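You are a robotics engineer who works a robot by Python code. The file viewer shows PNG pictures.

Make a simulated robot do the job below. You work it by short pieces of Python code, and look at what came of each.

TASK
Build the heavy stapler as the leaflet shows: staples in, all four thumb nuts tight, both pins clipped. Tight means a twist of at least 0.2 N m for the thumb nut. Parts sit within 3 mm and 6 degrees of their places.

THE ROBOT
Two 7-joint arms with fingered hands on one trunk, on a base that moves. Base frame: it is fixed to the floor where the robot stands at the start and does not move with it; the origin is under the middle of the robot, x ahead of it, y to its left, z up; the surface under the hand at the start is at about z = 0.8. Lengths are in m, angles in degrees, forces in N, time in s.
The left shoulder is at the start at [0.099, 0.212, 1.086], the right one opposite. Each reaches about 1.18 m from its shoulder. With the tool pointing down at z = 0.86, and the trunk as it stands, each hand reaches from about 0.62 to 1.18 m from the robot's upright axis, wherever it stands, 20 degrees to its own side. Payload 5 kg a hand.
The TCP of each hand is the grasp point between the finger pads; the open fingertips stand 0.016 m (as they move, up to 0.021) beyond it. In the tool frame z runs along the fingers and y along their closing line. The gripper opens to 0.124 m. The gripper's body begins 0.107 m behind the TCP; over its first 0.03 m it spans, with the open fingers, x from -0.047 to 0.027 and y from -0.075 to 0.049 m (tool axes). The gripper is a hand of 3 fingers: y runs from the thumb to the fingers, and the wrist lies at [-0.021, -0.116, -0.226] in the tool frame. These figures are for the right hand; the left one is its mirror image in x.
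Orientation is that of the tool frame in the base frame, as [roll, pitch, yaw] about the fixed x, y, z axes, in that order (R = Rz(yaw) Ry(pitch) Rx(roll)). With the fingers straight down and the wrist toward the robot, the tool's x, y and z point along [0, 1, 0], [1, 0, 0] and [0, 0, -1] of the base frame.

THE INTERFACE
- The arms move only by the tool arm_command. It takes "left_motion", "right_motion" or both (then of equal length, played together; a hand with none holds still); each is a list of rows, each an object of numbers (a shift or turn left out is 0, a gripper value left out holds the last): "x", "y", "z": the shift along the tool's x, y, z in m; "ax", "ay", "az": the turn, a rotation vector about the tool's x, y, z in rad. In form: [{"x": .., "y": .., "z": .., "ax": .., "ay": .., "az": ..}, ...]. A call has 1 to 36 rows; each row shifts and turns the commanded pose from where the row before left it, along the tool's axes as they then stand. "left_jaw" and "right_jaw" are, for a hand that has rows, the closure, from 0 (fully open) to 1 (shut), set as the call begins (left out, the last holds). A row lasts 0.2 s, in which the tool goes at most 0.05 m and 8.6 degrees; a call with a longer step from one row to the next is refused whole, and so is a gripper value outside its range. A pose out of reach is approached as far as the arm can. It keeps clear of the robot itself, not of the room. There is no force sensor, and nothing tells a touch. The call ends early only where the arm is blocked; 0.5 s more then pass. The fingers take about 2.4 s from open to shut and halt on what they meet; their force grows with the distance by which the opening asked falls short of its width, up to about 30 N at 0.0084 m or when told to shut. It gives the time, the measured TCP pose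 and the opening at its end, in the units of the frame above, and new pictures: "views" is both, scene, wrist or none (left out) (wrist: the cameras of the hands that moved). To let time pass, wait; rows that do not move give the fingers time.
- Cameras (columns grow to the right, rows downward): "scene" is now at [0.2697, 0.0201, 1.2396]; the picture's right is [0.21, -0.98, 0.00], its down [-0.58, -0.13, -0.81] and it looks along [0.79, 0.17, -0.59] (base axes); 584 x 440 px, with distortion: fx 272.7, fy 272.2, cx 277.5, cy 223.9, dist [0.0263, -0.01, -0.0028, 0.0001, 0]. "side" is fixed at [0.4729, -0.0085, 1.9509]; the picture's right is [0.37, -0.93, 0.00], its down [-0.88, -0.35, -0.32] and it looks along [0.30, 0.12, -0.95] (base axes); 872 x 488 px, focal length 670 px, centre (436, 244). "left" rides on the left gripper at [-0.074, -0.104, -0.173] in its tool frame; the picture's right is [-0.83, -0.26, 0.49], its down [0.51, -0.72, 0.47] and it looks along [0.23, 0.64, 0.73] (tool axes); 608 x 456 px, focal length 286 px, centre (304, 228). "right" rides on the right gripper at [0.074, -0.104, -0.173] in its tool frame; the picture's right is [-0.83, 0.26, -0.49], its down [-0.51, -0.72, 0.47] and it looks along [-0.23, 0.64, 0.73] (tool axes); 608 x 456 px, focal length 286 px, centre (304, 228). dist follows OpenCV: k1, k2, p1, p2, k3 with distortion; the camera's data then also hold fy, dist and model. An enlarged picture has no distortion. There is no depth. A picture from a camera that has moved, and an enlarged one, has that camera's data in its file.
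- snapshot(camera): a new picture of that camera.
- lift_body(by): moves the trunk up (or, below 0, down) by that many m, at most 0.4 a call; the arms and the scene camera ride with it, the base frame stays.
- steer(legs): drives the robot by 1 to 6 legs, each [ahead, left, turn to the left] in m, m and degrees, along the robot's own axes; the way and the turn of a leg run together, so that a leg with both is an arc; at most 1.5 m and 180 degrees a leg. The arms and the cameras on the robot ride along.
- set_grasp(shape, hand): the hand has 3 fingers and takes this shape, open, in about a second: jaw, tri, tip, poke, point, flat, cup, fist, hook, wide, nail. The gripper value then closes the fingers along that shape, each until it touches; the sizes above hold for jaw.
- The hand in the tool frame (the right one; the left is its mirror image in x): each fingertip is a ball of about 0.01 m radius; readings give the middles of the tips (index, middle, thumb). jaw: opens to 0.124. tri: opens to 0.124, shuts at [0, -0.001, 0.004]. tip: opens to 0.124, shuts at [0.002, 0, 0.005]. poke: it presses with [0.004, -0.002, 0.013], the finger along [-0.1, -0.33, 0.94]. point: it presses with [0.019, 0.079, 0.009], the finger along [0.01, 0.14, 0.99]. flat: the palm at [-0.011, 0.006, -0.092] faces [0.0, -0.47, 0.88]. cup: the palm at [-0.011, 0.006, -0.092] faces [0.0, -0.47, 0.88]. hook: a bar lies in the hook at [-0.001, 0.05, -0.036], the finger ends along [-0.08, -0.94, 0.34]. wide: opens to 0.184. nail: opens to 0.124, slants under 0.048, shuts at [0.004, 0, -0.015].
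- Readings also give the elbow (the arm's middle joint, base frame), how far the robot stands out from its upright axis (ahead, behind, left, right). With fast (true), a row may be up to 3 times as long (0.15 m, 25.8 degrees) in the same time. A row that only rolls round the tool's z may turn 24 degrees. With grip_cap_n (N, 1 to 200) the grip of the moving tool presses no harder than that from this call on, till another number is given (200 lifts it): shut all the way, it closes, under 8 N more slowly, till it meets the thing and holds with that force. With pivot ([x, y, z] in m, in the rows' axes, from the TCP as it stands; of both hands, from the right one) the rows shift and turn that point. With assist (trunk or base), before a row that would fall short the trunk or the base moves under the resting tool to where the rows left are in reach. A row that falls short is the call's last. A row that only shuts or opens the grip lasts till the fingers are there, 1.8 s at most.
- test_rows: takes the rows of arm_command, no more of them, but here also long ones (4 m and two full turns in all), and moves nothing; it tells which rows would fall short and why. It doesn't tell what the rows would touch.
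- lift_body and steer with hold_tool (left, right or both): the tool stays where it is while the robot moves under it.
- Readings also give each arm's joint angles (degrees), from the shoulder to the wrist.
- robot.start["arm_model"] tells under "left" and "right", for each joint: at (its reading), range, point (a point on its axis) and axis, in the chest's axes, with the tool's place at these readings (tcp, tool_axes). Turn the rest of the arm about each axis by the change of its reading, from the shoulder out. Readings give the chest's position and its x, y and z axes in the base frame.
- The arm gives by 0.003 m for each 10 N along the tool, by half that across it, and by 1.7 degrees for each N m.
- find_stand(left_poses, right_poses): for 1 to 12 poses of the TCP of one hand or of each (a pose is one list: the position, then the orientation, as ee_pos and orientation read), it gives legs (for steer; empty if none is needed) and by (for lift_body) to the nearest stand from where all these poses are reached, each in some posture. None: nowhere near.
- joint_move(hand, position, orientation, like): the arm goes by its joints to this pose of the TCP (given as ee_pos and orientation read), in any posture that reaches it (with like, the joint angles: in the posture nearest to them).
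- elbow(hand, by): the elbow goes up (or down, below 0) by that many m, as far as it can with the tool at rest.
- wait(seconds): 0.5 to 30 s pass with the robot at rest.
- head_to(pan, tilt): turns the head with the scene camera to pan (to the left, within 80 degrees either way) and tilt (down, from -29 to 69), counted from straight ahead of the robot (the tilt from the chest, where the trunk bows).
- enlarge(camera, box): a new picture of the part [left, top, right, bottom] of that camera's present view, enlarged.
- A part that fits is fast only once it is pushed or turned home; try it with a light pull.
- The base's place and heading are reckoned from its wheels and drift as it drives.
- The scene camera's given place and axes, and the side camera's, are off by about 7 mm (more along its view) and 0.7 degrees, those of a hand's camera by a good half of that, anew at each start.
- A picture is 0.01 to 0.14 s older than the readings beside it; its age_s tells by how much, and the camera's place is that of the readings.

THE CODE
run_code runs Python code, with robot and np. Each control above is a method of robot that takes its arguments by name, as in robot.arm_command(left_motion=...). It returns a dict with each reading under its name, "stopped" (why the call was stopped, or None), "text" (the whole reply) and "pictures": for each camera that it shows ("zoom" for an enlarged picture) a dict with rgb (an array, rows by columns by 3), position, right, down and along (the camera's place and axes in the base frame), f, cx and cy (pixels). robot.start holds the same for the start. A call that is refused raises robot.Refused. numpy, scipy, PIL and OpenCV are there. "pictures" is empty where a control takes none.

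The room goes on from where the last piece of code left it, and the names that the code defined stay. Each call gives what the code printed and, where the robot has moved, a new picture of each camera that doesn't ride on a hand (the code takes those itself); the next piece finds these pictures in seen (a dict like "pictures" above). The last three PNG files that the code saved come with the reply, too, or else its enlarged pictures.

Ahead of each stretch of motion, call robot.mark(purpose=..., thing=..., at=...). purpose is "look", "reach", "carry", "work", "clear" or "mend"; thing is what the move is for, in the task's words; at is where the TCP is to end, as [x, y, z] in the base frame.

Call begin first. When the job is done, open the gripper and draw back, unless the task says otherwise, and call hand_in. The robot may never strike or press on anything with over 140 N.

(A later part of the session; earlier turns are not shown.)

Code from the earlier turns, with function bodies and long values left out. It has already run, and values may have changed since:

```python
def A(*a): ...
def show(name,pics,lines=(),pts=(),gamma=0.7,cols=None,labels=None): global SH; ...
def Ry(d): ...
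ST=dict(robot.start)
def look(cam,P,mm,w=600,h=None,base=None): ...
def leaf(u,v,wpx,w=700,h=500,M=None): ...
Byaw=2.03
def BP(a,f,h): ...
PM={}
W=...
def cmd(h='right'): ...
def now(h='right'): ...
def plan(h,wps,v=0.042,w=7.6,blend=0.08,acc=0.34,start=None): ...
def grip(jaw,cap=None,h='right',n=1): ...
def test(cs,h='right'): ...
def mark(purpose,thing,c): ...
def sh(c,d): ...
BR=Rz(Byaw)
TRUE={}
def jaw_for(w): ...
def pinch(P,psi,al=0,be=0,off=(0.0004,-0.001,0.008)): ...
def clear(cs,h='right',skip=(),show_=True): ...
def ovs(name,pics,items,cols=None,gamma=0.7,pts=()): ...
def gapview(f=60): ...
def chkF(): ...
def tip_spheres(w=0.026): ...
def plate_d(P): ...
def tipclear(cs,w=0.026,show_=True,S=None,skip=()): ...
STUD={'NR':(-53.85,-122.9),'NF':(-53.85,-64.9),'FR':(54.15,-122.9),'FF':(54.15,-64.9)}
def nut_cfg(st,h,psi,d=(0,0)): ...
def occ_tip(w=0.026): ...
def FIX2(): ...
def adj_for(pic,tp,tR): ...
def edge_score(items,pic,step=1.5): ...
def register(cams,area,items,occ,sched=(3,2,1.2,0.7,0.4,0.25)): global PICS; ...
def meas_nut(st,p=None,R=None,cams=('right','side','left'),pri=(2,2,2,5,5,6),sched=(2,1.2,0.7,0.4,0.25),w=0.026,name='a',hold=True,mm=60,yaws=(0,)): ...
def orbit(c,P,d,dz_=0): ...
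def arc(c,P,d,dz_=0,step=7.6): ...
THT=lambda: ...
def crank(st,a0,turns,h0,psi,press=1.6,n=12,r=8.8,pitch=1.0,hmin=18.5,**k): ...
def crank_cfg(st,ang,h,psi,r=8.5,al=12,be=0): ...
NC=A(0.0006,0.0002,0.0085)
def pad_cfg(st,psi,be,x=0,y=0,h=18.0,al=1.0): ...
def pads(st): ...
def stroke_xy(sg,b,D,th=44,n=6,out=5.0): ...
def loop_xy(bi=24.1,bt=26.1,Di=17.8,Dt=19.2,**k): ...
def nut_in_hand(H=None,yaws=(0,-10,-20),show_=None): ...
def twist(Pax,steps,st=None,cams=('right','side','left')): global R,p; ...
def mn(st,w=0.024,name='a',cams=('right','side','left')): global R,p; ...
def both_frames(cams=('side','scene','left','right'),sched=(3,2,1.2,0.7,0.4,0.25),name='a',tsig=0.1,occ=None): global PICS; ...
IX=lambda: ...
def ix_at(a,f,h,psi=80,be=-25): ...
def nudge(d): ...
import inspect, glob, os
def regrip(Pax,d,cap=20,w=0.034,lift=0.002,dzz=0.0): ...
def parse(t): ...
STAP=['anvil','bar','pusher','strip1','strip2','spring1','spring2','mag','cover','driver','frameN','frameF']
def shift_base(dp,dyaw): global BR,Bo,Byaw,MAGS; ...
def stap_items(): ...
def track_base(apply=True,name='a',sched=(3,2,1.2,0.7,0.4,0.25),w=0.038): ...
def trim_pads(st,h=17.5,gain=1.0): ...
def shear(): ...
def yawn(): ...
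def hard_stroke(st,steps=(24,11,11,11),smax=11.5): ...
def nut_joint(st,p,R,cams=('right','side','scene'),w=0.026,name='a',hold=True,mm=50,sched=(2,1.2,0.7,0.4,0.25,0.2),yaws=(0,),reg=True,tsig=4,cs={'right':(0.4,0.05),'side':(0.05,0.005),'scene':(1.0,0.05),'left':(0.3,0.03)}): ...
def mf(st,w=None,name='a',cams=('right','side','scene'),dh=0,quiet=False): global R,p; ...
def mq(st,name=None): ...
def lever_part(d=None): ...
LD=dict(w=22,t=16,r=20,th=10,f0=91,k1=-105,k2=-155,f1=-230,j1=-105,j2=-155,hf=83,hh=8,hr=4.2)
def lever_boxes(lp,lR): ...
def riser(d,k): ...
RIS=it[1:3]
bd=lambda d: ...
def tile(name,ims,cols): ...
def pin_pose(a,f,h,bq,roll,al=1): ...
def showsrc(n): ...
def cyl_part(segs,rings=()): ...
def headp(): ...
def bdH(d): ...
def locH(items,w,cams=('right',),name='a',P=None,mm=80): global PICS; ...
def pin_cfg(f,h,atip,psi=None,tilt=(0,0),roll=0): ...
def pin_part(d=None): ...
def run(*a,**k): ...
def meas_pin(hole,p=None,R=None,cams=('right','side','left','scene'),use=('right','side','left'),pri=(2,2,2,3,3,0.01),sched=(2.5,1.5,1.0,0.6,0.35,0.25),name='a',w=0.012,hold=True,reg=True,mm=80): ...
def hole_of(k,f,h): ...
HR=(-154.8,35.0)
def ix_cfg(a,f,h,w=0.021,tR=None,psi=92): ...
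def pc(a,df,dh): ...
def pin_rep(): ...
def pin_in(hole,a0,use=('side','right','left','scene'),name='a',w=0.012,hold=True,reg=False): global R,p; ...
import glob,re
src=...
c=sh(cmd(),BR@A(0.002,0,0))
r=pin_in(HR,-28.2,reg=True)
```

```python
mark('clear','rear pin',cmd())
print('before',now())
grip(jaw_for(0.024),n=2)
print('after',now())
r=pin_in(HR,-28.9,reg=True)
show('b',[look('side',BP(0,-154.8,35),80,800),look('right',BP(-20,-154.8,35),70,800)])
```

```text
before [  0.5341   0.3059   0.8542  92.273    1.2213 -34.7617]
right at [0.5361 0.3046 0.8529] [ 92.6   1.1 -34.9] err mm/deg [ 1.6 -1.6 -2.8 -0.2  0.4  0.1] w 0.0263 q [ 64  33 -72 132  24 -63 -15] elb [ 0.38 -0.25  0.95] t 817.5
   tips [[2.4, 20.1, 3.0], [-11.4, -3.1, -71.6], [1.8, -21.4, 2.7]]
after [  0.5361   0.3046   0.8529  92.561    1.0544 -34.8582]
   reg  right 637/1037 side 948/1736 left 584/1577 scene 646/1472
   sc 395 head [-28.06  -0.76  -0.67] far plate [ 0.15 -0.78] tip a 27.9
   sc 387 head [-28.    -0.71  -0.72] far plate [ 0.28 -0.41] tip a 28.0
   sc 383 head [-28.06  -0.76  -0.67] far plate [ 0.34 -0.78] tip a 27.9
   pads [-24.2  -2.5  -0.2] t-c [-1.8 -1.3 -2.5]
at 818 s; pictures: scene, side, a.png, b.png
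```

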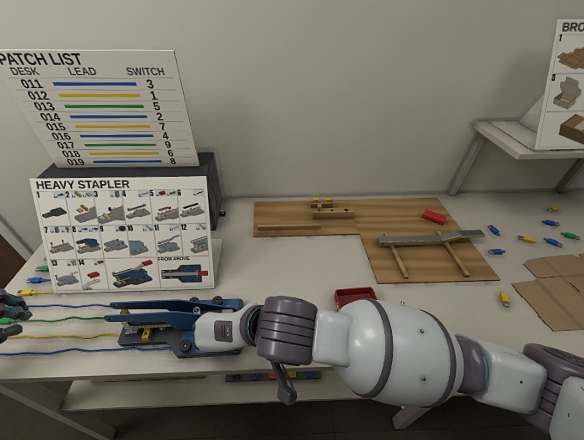

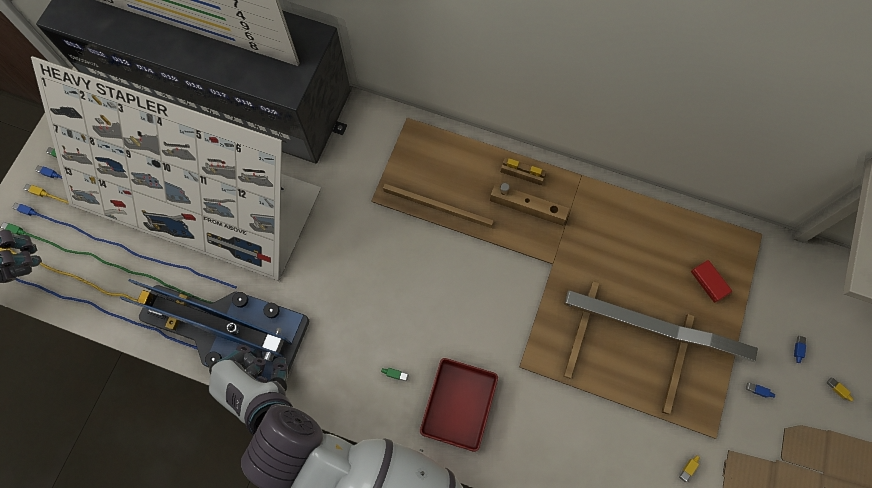

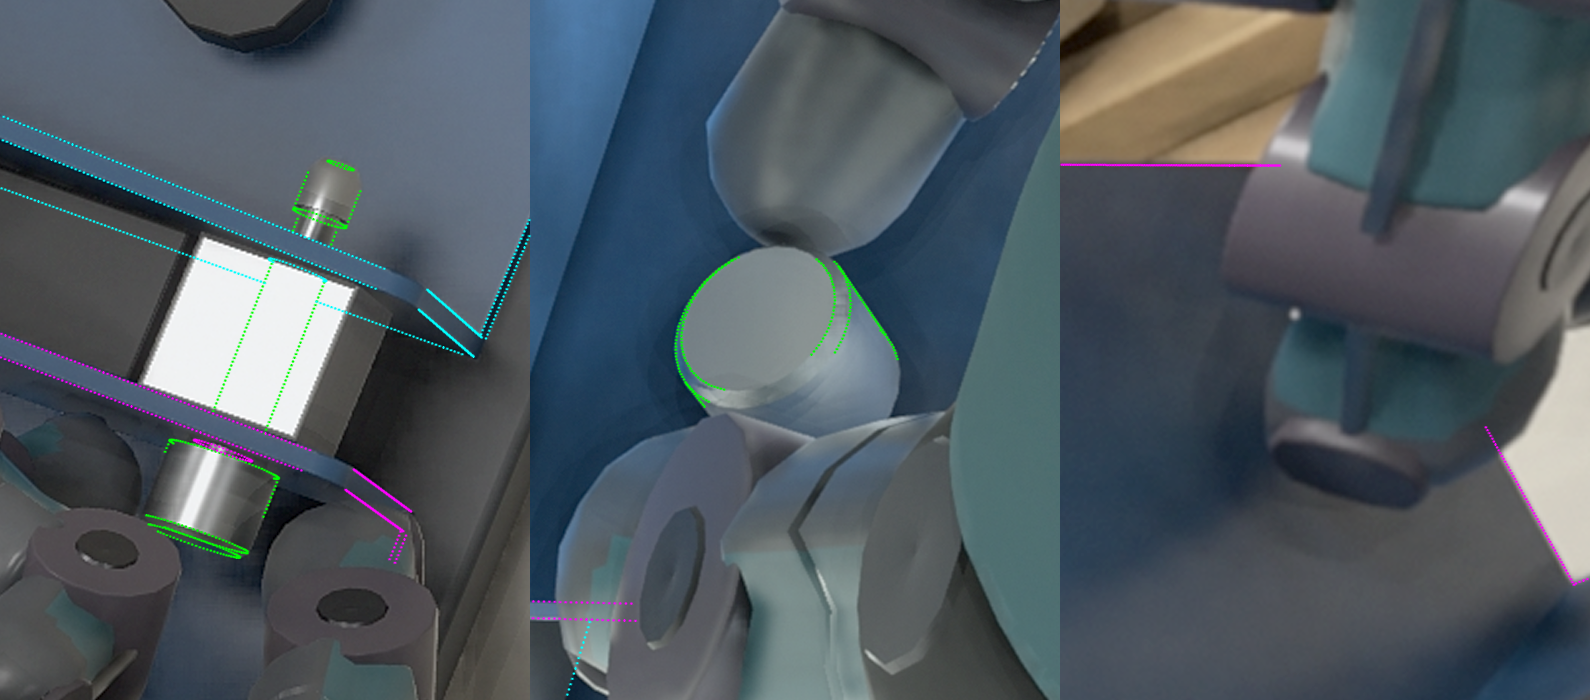

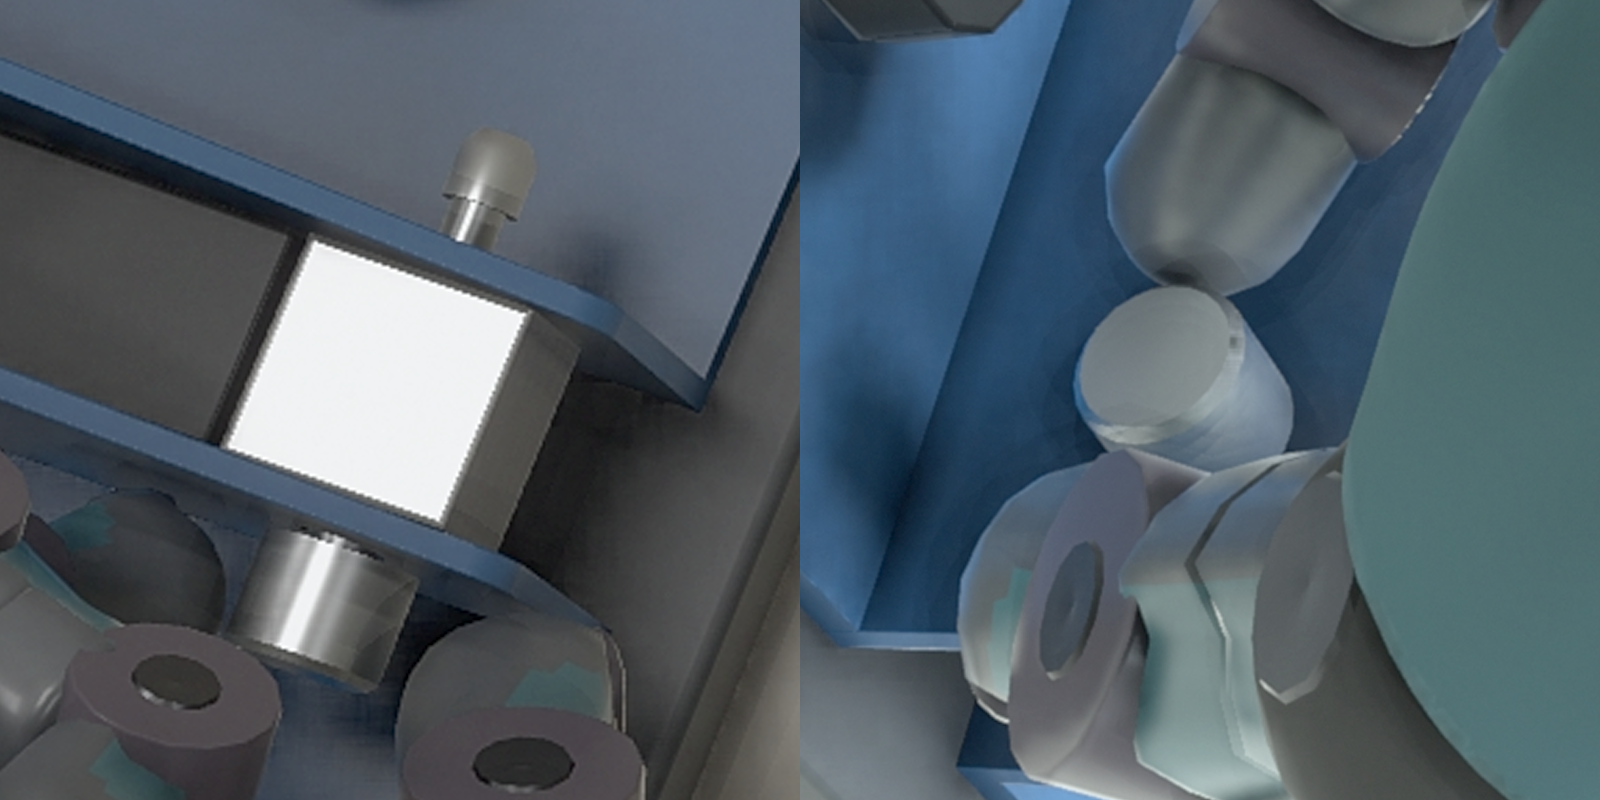

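```python
tp,tR=TRUE['right']; err=tp-cmd()[:3]; eB=err@BR; eB[0]=0; err=BR@eB; print(eB*1e3)
def vcfg(a,hole,be=-8,dh=0,df=0):
    c=pinch(BP(a,hole[0]+df,hole[1]+dh),Byaw+90,1,be,off=NC); c[:3]-=err; return c
c1=sh(cmd(),BR@A(-0.012,0,0)); c2=vcfg(-43,HR)
cs=plan('right',[c1,c2],v=[0.008,0.012],blend=[0.004]); print(len(cs)); print(clear(cs[1:]))
print(test(cs) if 'test' in globals() else '')
```

```text
[ 0.     -1.2733 -2.5064]
8
   clear {'table': (0.079, 'hand7', 0), 'magazine': (0.012, 'tip', 0), 'frameFseat': (0.033, 'tip', 0), 'frameNseat': (0.006, 'tip', 0)} q [ 71  31 -68 124  58 -68 -15] ikerr 0.0
{'leaflet': (0.149, 'tip', 0), 'wall': (0.511, 'hand0', 6), 'switch': (0.369, 'hand3', 6), 'table': (0.079, 'hand7', 0), 'tray': (0.125, 'fore', 6), 'magazine': (0.012, 'tip', 0), 'frameFseat': (0.033, 'tip', 0), 'lever': (0.326, 'fore', 6), 'riserF': (0.257, 'elbow', 6), 'riserR': (0.269, 'elbow', 6), 'frameNseat': (0.006, 'tip', 0)}
8 rows: every row is in reach
right fingertips at the last pose, as now bent (base frame): [[0.516, 0.328, 0.855], [0.521, 0.303, 0.93], [0.518, 0.287, 0.855]]
{'stopped': None, 'text': 'every row is in reach\nright fingertips at the last pose, as now bent (base frame): [[0.516, 0.328, 0.855], [0.521, 0.303, 0.93], [0.518, 0.287, 0.855]]', 'every row is in reach': '', 'right fingertips at the last pose, as now bent (base frame)': [[0.516, 0.328, 0.855], [0.521, 0.303, 0.93], [0.518, 0.287, 0.855]], 'pictures': {}}
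at 818 s; pictures: scene, side
```

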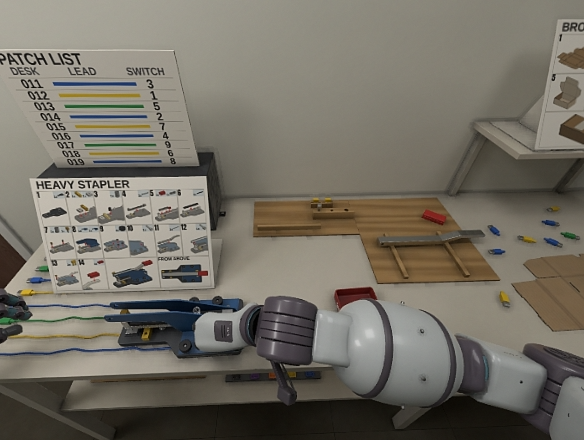

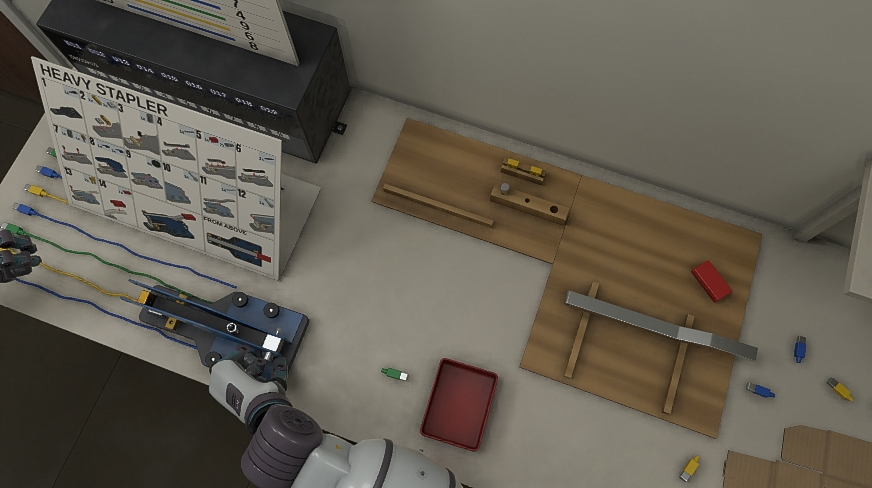

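```python
print(STUD)
err=err*0.5; c2=vcfg(-43,HR); mark('reach','rear pin',c2)
cs=plan('right',[c1,c2],v=[0.008,0.012],blend=[0.004]); run(right=cs,quiet=True)
grip(jaw_for(0.001),n=1)
r=pin_in(HR,-28.0,reg=True)
show('b',[look('side',BP(-10,-154.8,35),90,800),look('left',BP(-30,-154.8,35),70,800)])
```

```text
{'NR': (-54.2, -123.3), 'NF': (-54.1, -65.1), 'FR': (54.1, -123.35), 'FF': (54.1, -65.2)}
right at [0.5237 0.3065 0.855 ] [92.1  1.2 -8. ] err mm/deg [ 5.2 -0.8 -0.6 -0.6  0.2  0. ] w 0.0000 q [ 70  31 -68 124  58 -67 -14] elb [ 0.41 -0.23  0.98] t 821.5
   tips [[3.2, 7.4, 6.1], [-11.5, -4.6, -56.8], [-0.2, -9.7, 3.8]]
   reg  right 559/796 side 754/1466 left 617/1617 scene 489/1335
   sc 176 head [-27.91  -0.92  -0.38] far plate [ 0.26 -0.47] tip a 28.1
   sc 170 head [-27.9   -0.95  -0.47] far plate [0.21 0.08] tip a 28.1
   sc 166 head [-27.26  -0.44  -0.6 ] far plate [-1.22  0.62] tip a 28.7
   pads [-39.2   0.4  -0.1] t-c [ 3.2 -0.3 -0.8]
at 846 s; pictures: scene, side, a.png, b.png
```

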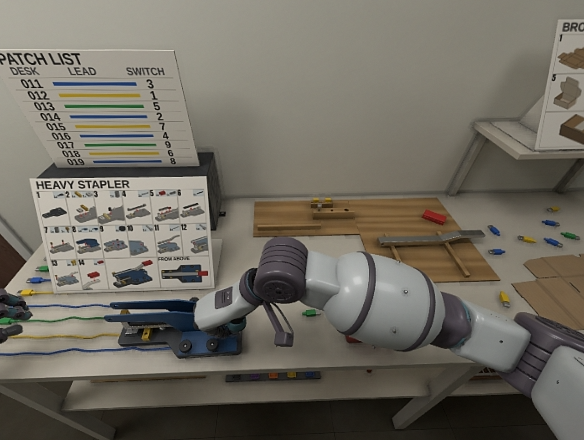

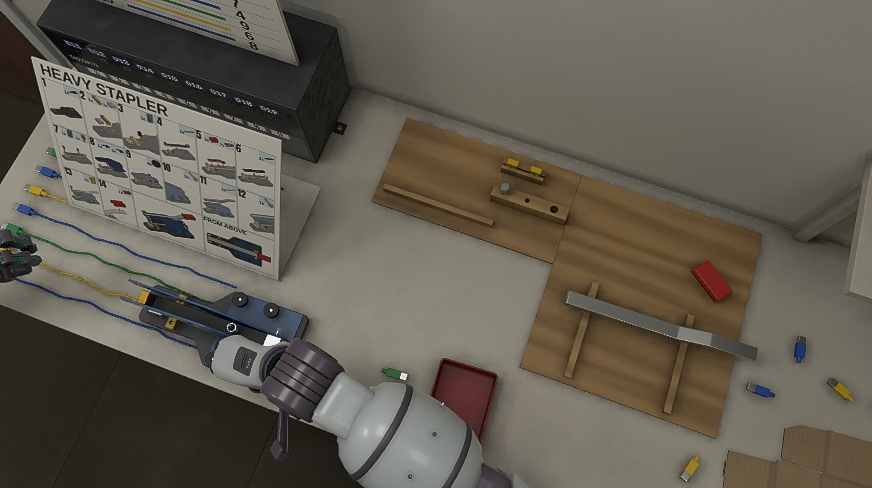

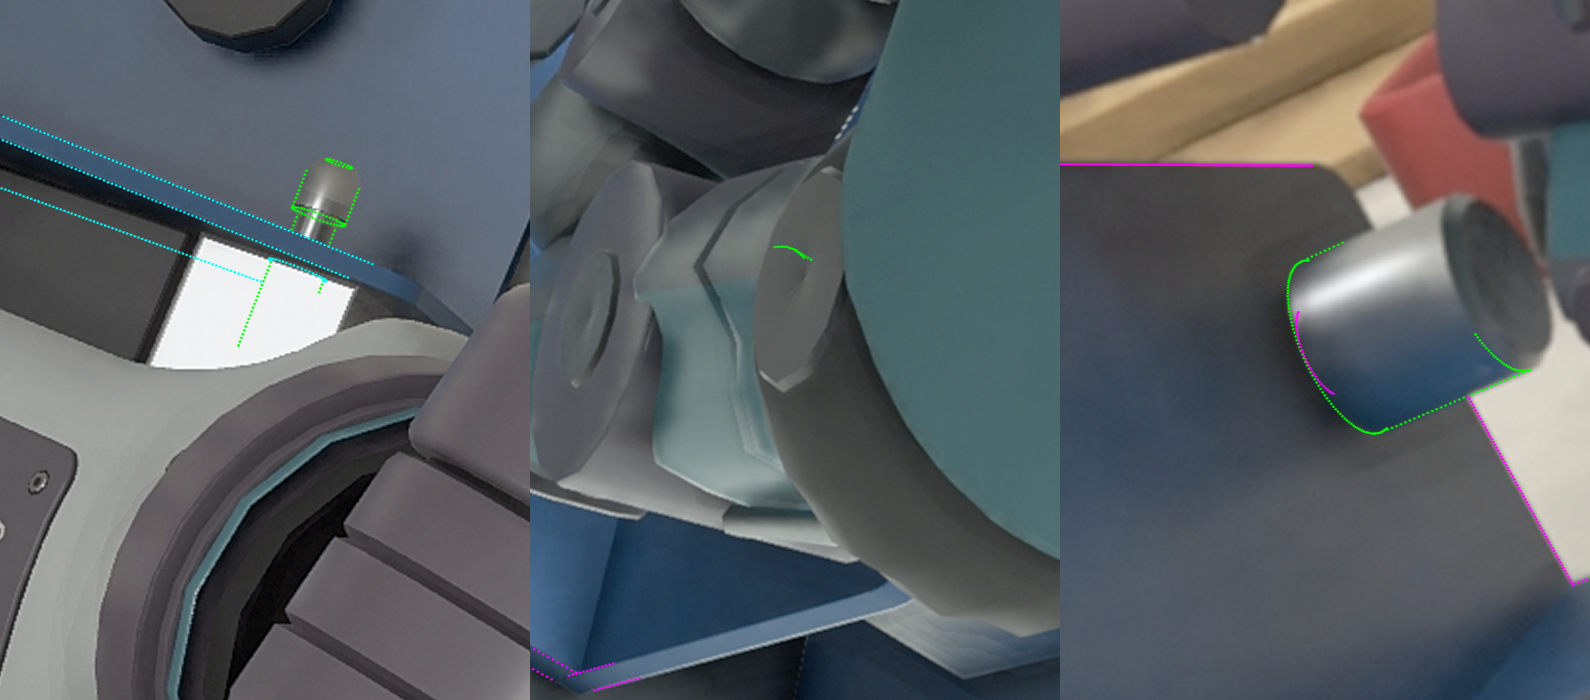

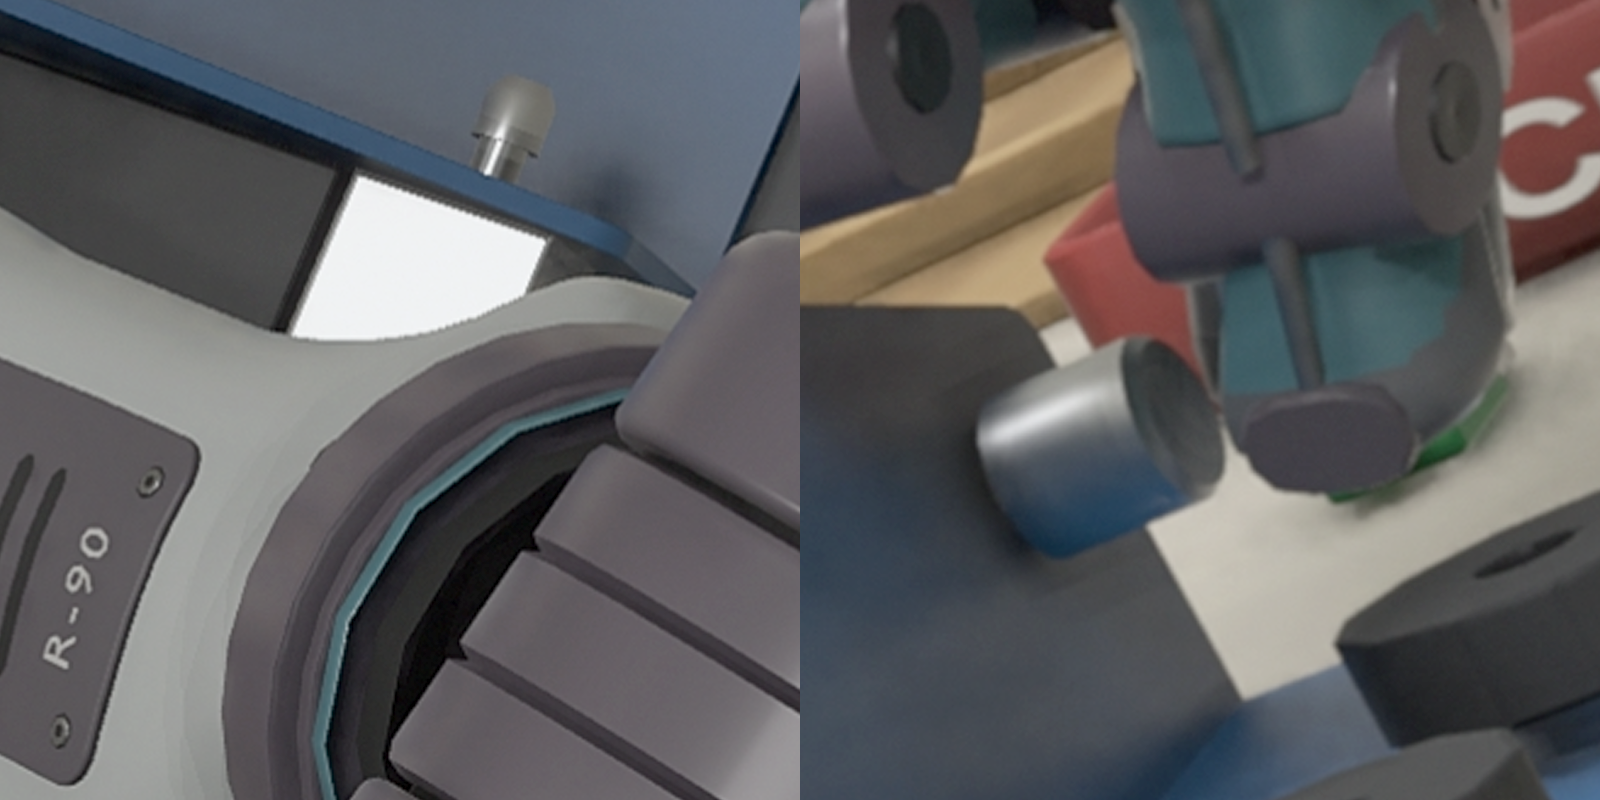

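```python
c=sh(cmd(),BR@A(0.004,0,0)); mark('work','rear pin',c)
run(right=plan('right',[c],v=0.002)+[c])
r=pin_in(HR,-27.5,reg=True)
show('b',[look('side',BP(-10,-154.8,35),90,800),look('left',BP(-30,-154.8,35),70,800)])
```

```text
right at [0.5263 0.3063 0.8541] [92.1  1.2 -8. ] err mm/deg [ 3.8 -1.1 -1.5 -0.6  0.2  0. ] w 0.0000 q [ 71  31 -68 123  58 -67 -15] elb [ 0.41 -0.23  0.98] t 847.6
   reg  right 578/851 side 714/1421 left 619/1609 scene 494/1339
   sc 203 head [-26.96  -0.52  -0.78] far plate [-0.05  0.87] tip a 29.0
   sc 196 head [-26.95  -0.37  -0.8 ] far plate [-0.15  1.03] tip a 29.0
   sc 186 head [-27.     0.02  -0.53] far plate [0.04 0.55] tip a 29.0
   pads [-35.6   0.1  -0.1] t-c [ 2.8 -0.5 -0.7]
at 872 s; pictures: scene, side, a.png, b.png
```

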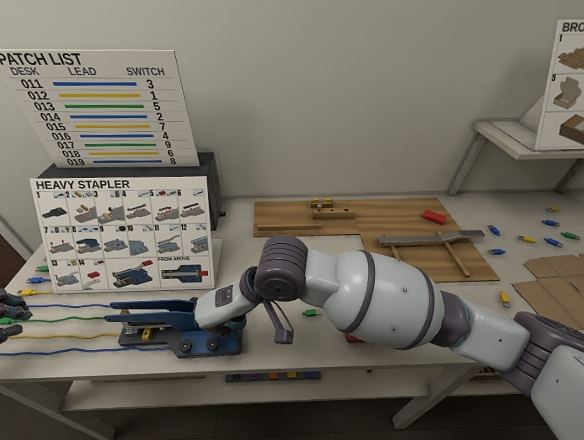

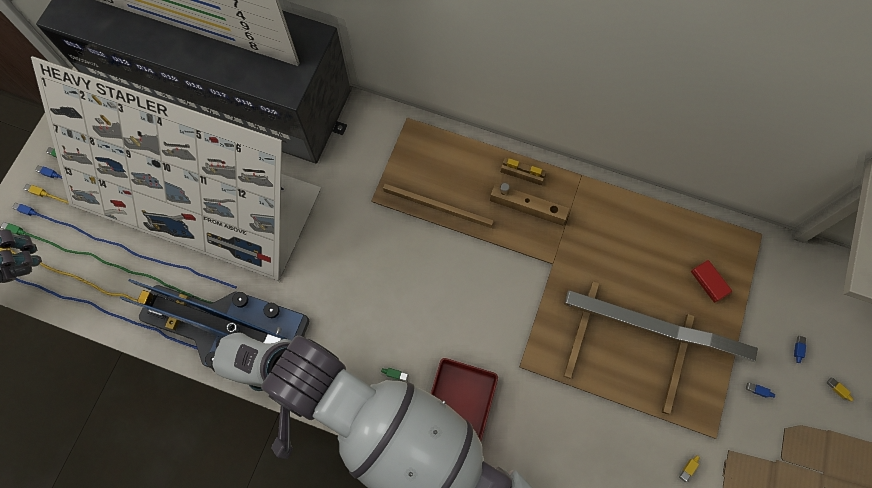

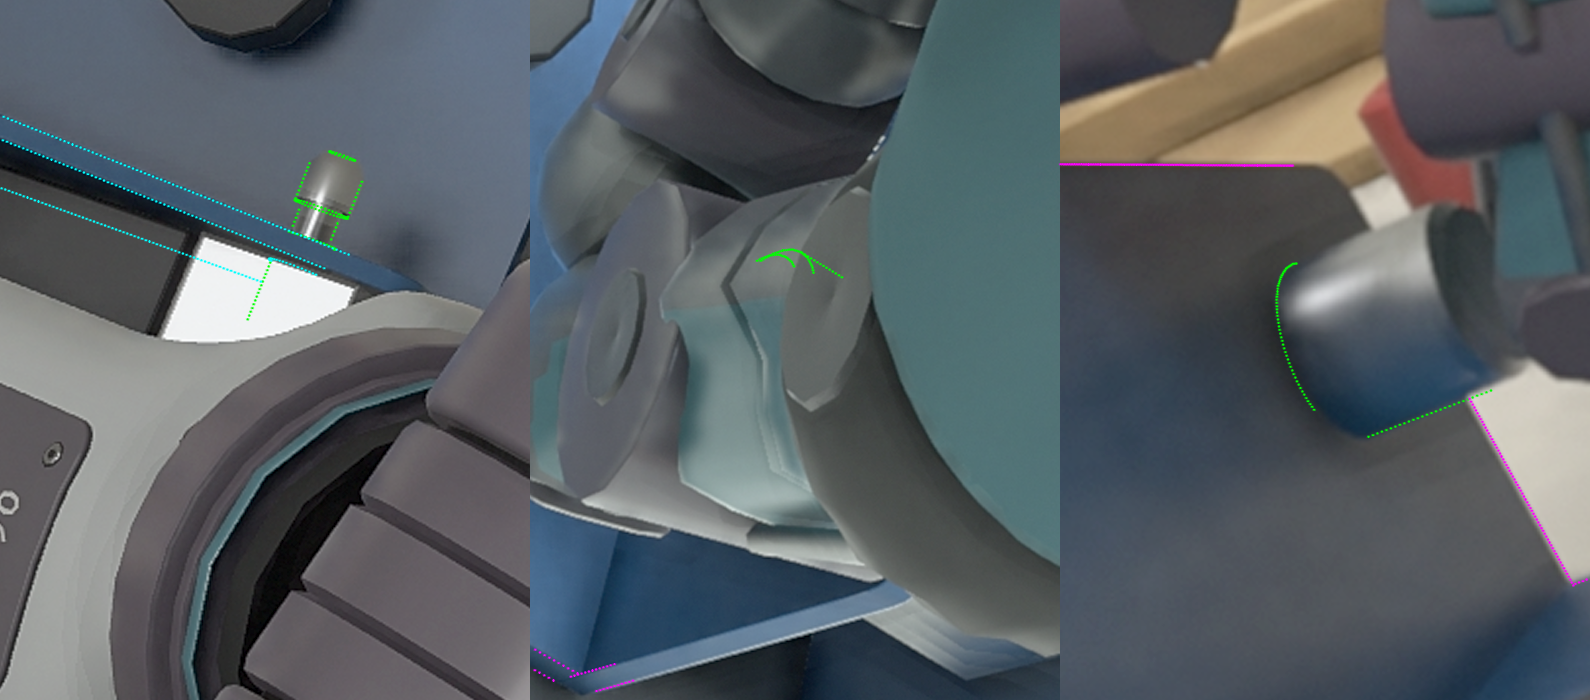

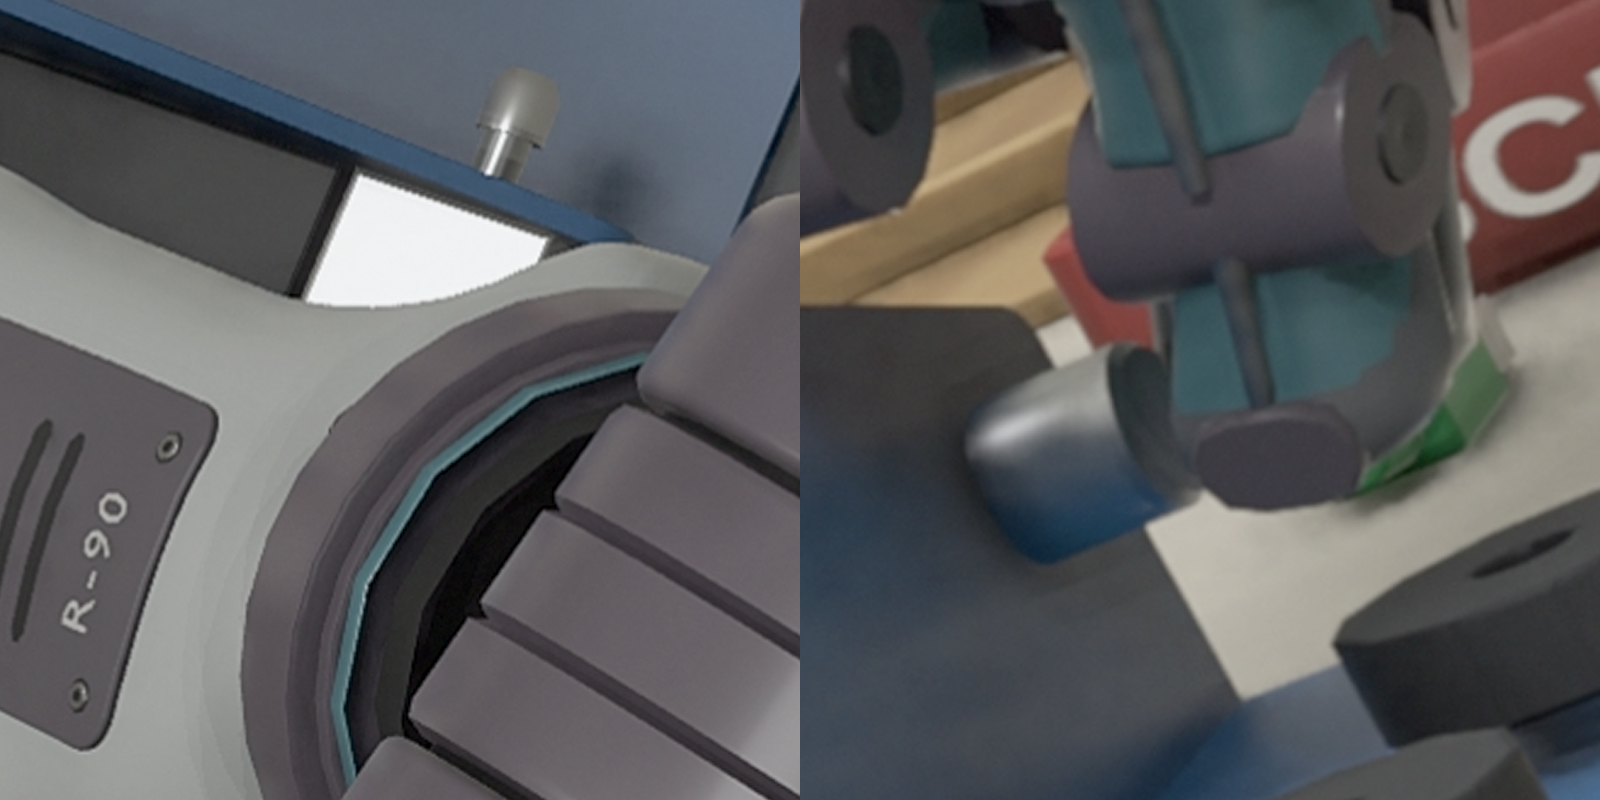

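```python
W['pin2']=(BP(-27.0,*HR),BR@Ry(90)); STAP.append('pin2')
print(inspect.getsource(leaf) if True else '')
tile('a',[leaf(1018,570,230,750,900),leaf(1238,570,230,750,900)],2)
tile('b',[leaf(800,850,600,1500,800)],1)
print(LD); showsrc('lever_part'); showsrc('lever_boxes')
```

```text
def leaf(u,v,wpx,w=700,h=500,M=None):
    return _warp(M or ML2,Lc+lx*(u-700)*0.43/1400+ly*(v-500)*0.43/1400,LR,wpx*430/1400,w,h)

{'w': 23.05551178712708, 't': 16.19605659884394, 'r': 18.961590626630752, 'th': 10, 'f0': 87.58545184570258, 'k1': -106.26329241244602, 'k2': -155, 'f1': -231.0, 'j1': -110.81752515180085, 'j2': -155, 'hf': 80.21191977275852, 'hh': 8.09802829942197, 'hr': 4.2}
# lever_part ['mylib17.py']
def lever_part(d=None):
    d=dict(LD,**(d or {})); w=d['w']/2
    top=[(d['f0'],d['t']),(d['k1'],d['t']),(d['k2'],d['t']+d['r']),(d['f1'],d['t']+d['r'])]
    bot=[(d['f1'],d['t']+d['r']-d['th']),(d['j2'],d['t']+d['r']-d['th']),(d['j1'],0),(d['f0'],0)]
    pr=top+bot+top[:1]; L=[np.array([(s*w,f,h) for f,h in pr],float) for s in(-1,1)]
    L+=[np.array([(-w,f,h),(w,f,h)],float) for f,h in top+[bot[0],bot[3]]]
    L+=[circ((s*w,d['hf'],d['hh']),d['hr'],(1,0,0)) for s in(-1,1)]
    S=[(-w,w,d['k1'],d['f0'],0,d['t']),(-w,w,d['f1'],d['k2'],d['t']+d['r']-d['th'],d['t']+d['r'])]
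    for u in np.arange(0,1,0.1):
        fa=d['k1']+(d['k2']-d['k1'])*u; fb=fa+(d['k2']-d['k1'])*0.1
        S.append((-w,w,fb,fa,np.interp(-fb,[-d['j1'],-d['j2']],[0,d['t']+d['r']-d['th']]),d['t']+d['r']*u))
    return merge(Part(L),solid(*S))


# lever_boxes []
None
at 872 s; pictures: a.png, b.png
```

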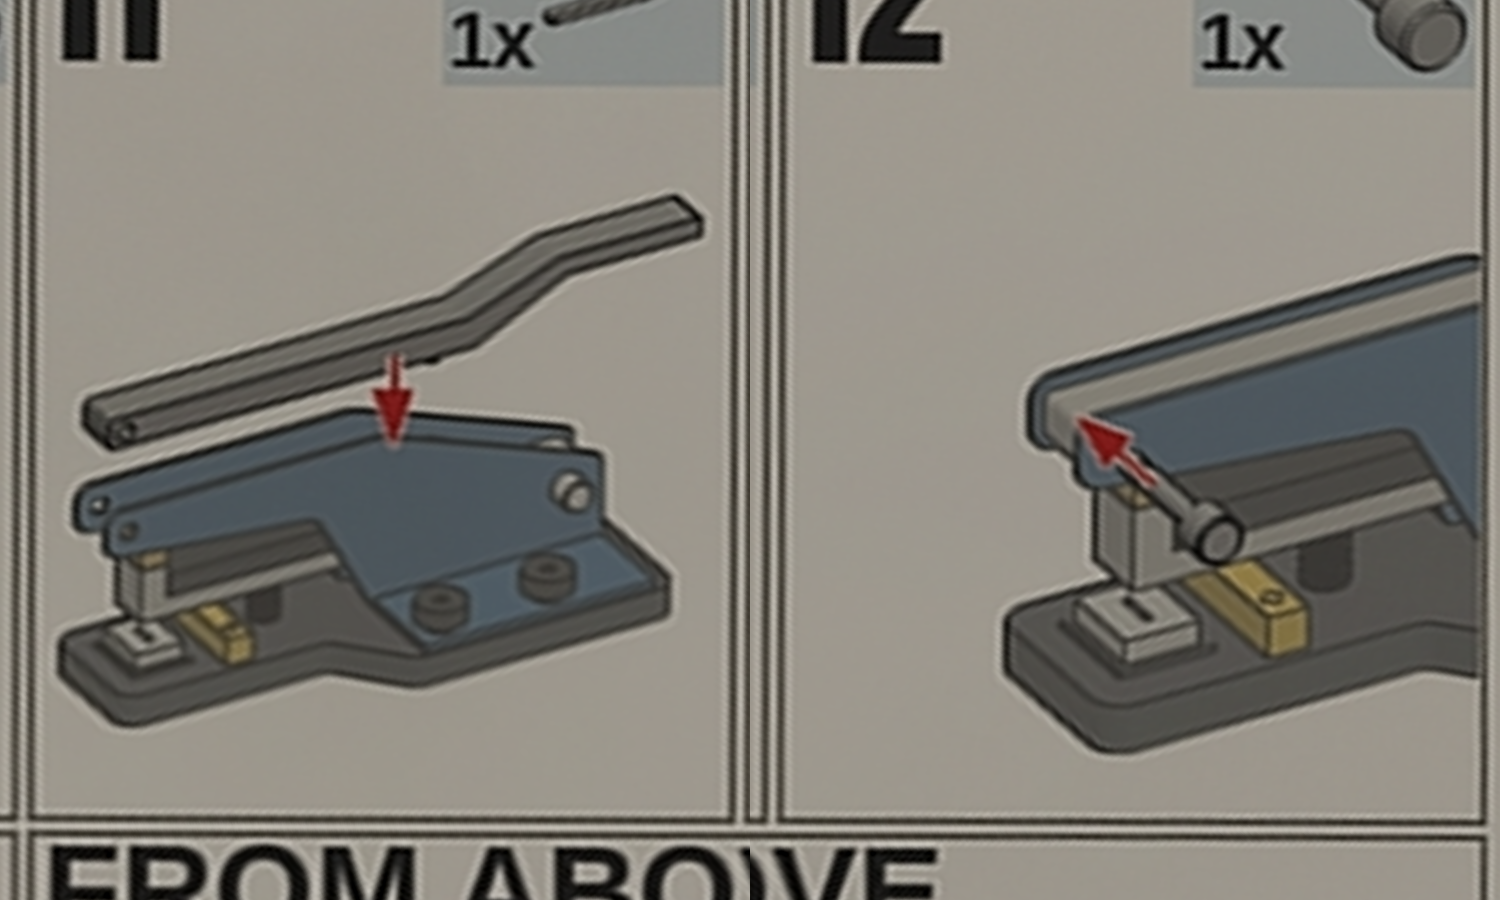

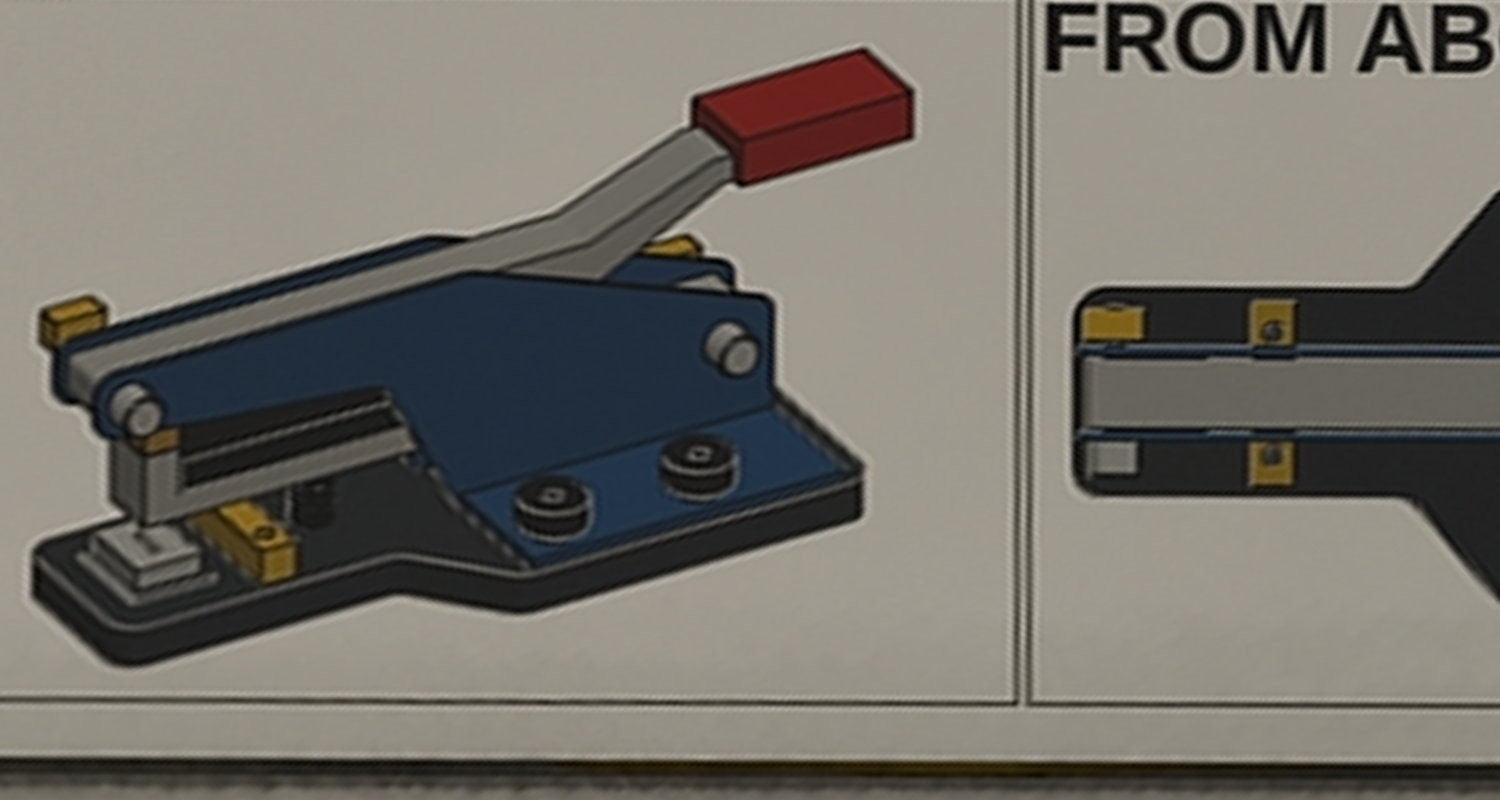

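```python
Lp,LR_=W['lever']
def LP(a,f,h): return W['lever'][0]+W['lever'][1]@A(a,f,h)*1e-3
occ_tip(0.001)
q1=look('side',LP(0,-150,15),220,1100,700); q2=look('scene',LP(0,-150,15),220,1100,700)
ovs('a',[q1,q2],[(PM['lever'],*W['lever'])],cols=1)
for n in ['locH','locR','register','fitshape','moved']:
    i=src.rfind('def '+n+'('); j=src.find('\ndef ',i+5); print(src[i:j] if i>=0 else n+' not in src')
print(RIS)
```

```text
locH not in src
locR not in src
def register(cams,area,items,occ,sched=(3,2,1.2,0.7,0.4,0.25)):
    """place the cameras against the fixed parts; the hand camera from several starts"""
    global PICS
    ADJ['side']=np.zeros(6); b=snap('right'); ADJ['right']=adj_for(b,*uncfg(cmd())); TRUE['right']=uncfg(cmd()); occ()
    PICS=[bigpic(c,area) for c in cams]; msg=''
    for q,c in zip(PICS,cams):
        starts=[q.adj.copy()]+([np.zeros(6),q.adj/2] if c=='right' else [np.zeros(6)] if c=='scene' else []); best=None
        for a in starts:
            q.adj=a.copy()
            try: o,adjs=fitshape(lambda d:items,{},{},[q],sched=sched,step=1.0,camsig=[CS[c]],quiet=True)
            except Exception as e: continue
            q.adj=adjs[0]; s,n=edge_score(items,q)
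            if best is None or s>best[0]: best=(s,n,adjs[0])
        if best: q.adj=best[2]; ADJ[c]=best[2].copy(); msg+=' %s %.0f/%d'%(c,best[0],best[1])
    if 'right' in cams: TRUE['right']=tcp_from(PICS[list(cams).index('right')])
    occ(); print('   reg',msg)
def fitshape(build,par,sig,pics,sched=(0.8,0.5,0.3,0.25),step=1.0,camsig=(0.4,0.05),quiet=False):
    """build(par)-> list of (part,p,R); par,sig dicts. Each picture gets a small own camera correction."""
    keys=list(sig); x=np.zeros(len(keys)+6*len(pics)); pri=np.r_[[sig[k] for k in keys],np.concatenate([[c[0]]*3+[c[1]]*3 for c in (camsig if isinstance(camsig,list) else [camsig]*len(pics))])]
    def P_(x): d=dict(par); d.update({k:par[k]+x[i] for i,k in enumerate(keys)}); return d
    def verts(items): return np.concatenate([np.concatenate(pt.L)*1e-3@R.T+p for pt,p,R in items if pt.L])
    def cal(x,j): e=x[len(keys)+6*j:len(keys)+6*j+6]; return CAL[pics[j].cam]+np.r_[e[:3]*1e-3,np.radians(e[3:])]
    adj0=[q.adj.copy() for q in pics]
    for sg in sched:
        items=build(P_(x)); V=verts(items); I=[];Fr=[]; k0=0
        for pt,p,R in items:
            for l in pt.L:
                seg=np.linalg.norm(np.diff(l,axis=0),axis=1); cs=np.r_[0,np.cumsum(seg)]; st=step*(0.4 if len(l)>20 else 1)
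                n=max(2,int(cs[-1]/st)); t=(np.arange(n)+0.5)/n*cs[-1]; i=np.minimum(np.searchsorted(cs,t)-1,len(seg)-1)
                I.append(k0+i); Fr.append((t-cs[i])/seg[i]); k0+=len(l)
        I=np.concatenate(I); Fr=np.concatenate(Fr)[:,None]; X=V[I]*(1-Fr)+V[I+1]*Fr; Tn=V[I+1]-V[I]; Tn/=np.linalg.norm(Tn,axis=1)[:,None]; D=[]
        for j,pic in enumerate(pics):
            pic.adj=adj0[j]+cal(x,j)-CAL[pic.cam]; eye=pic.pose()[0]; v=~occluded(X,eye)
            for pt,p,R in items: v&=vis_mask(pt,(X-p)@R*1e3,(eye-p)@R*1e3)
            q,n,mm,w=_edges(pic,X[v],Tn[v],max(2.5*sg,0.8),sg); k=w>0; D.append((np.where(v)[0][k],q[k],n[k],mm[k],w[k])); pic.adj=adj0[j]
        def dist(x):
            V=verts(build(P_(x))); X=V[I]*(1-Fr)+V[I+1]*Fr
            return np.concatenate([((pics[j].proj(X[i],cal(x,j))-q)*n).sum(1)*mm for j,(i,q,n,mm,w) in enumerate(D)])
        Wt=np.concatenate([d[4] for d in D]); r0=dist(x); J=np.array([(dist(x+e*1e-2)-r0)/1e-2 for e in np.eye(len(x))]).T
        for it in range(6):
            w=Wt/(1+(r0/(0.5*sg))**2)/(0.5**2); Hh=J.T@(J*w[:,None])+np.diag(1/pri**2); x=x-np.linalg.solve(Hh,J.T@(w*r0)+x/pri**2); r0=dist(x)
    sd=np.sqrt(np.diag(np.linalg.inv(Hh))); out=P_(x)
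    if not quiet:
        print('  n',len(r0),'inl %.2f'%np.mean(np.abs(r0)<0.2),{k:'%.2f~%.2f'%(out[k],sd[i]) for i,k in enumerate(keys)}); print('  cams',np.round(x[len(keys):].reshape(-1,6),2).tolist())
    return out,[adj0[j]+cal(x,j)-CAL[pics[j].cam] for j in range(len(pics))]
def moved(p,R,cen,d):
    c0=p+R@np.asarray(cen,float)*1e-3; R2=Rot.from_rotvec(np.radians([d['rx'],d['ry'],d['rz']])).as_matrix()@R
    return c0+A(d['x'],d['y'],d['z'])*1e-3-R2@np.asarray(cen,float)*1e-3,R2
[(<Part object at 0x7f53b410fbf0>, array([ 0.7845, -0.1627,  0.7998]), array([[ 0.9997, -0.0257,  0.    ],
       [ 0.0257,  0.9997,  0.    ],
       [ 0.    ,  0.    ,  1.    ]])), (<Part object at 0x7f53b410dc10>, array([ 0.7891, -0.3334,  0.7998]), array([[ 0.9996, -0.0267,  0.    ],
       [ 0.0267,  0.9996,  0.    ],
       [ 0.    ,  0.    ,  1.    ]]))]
at 876 s; pictures: a.png
```

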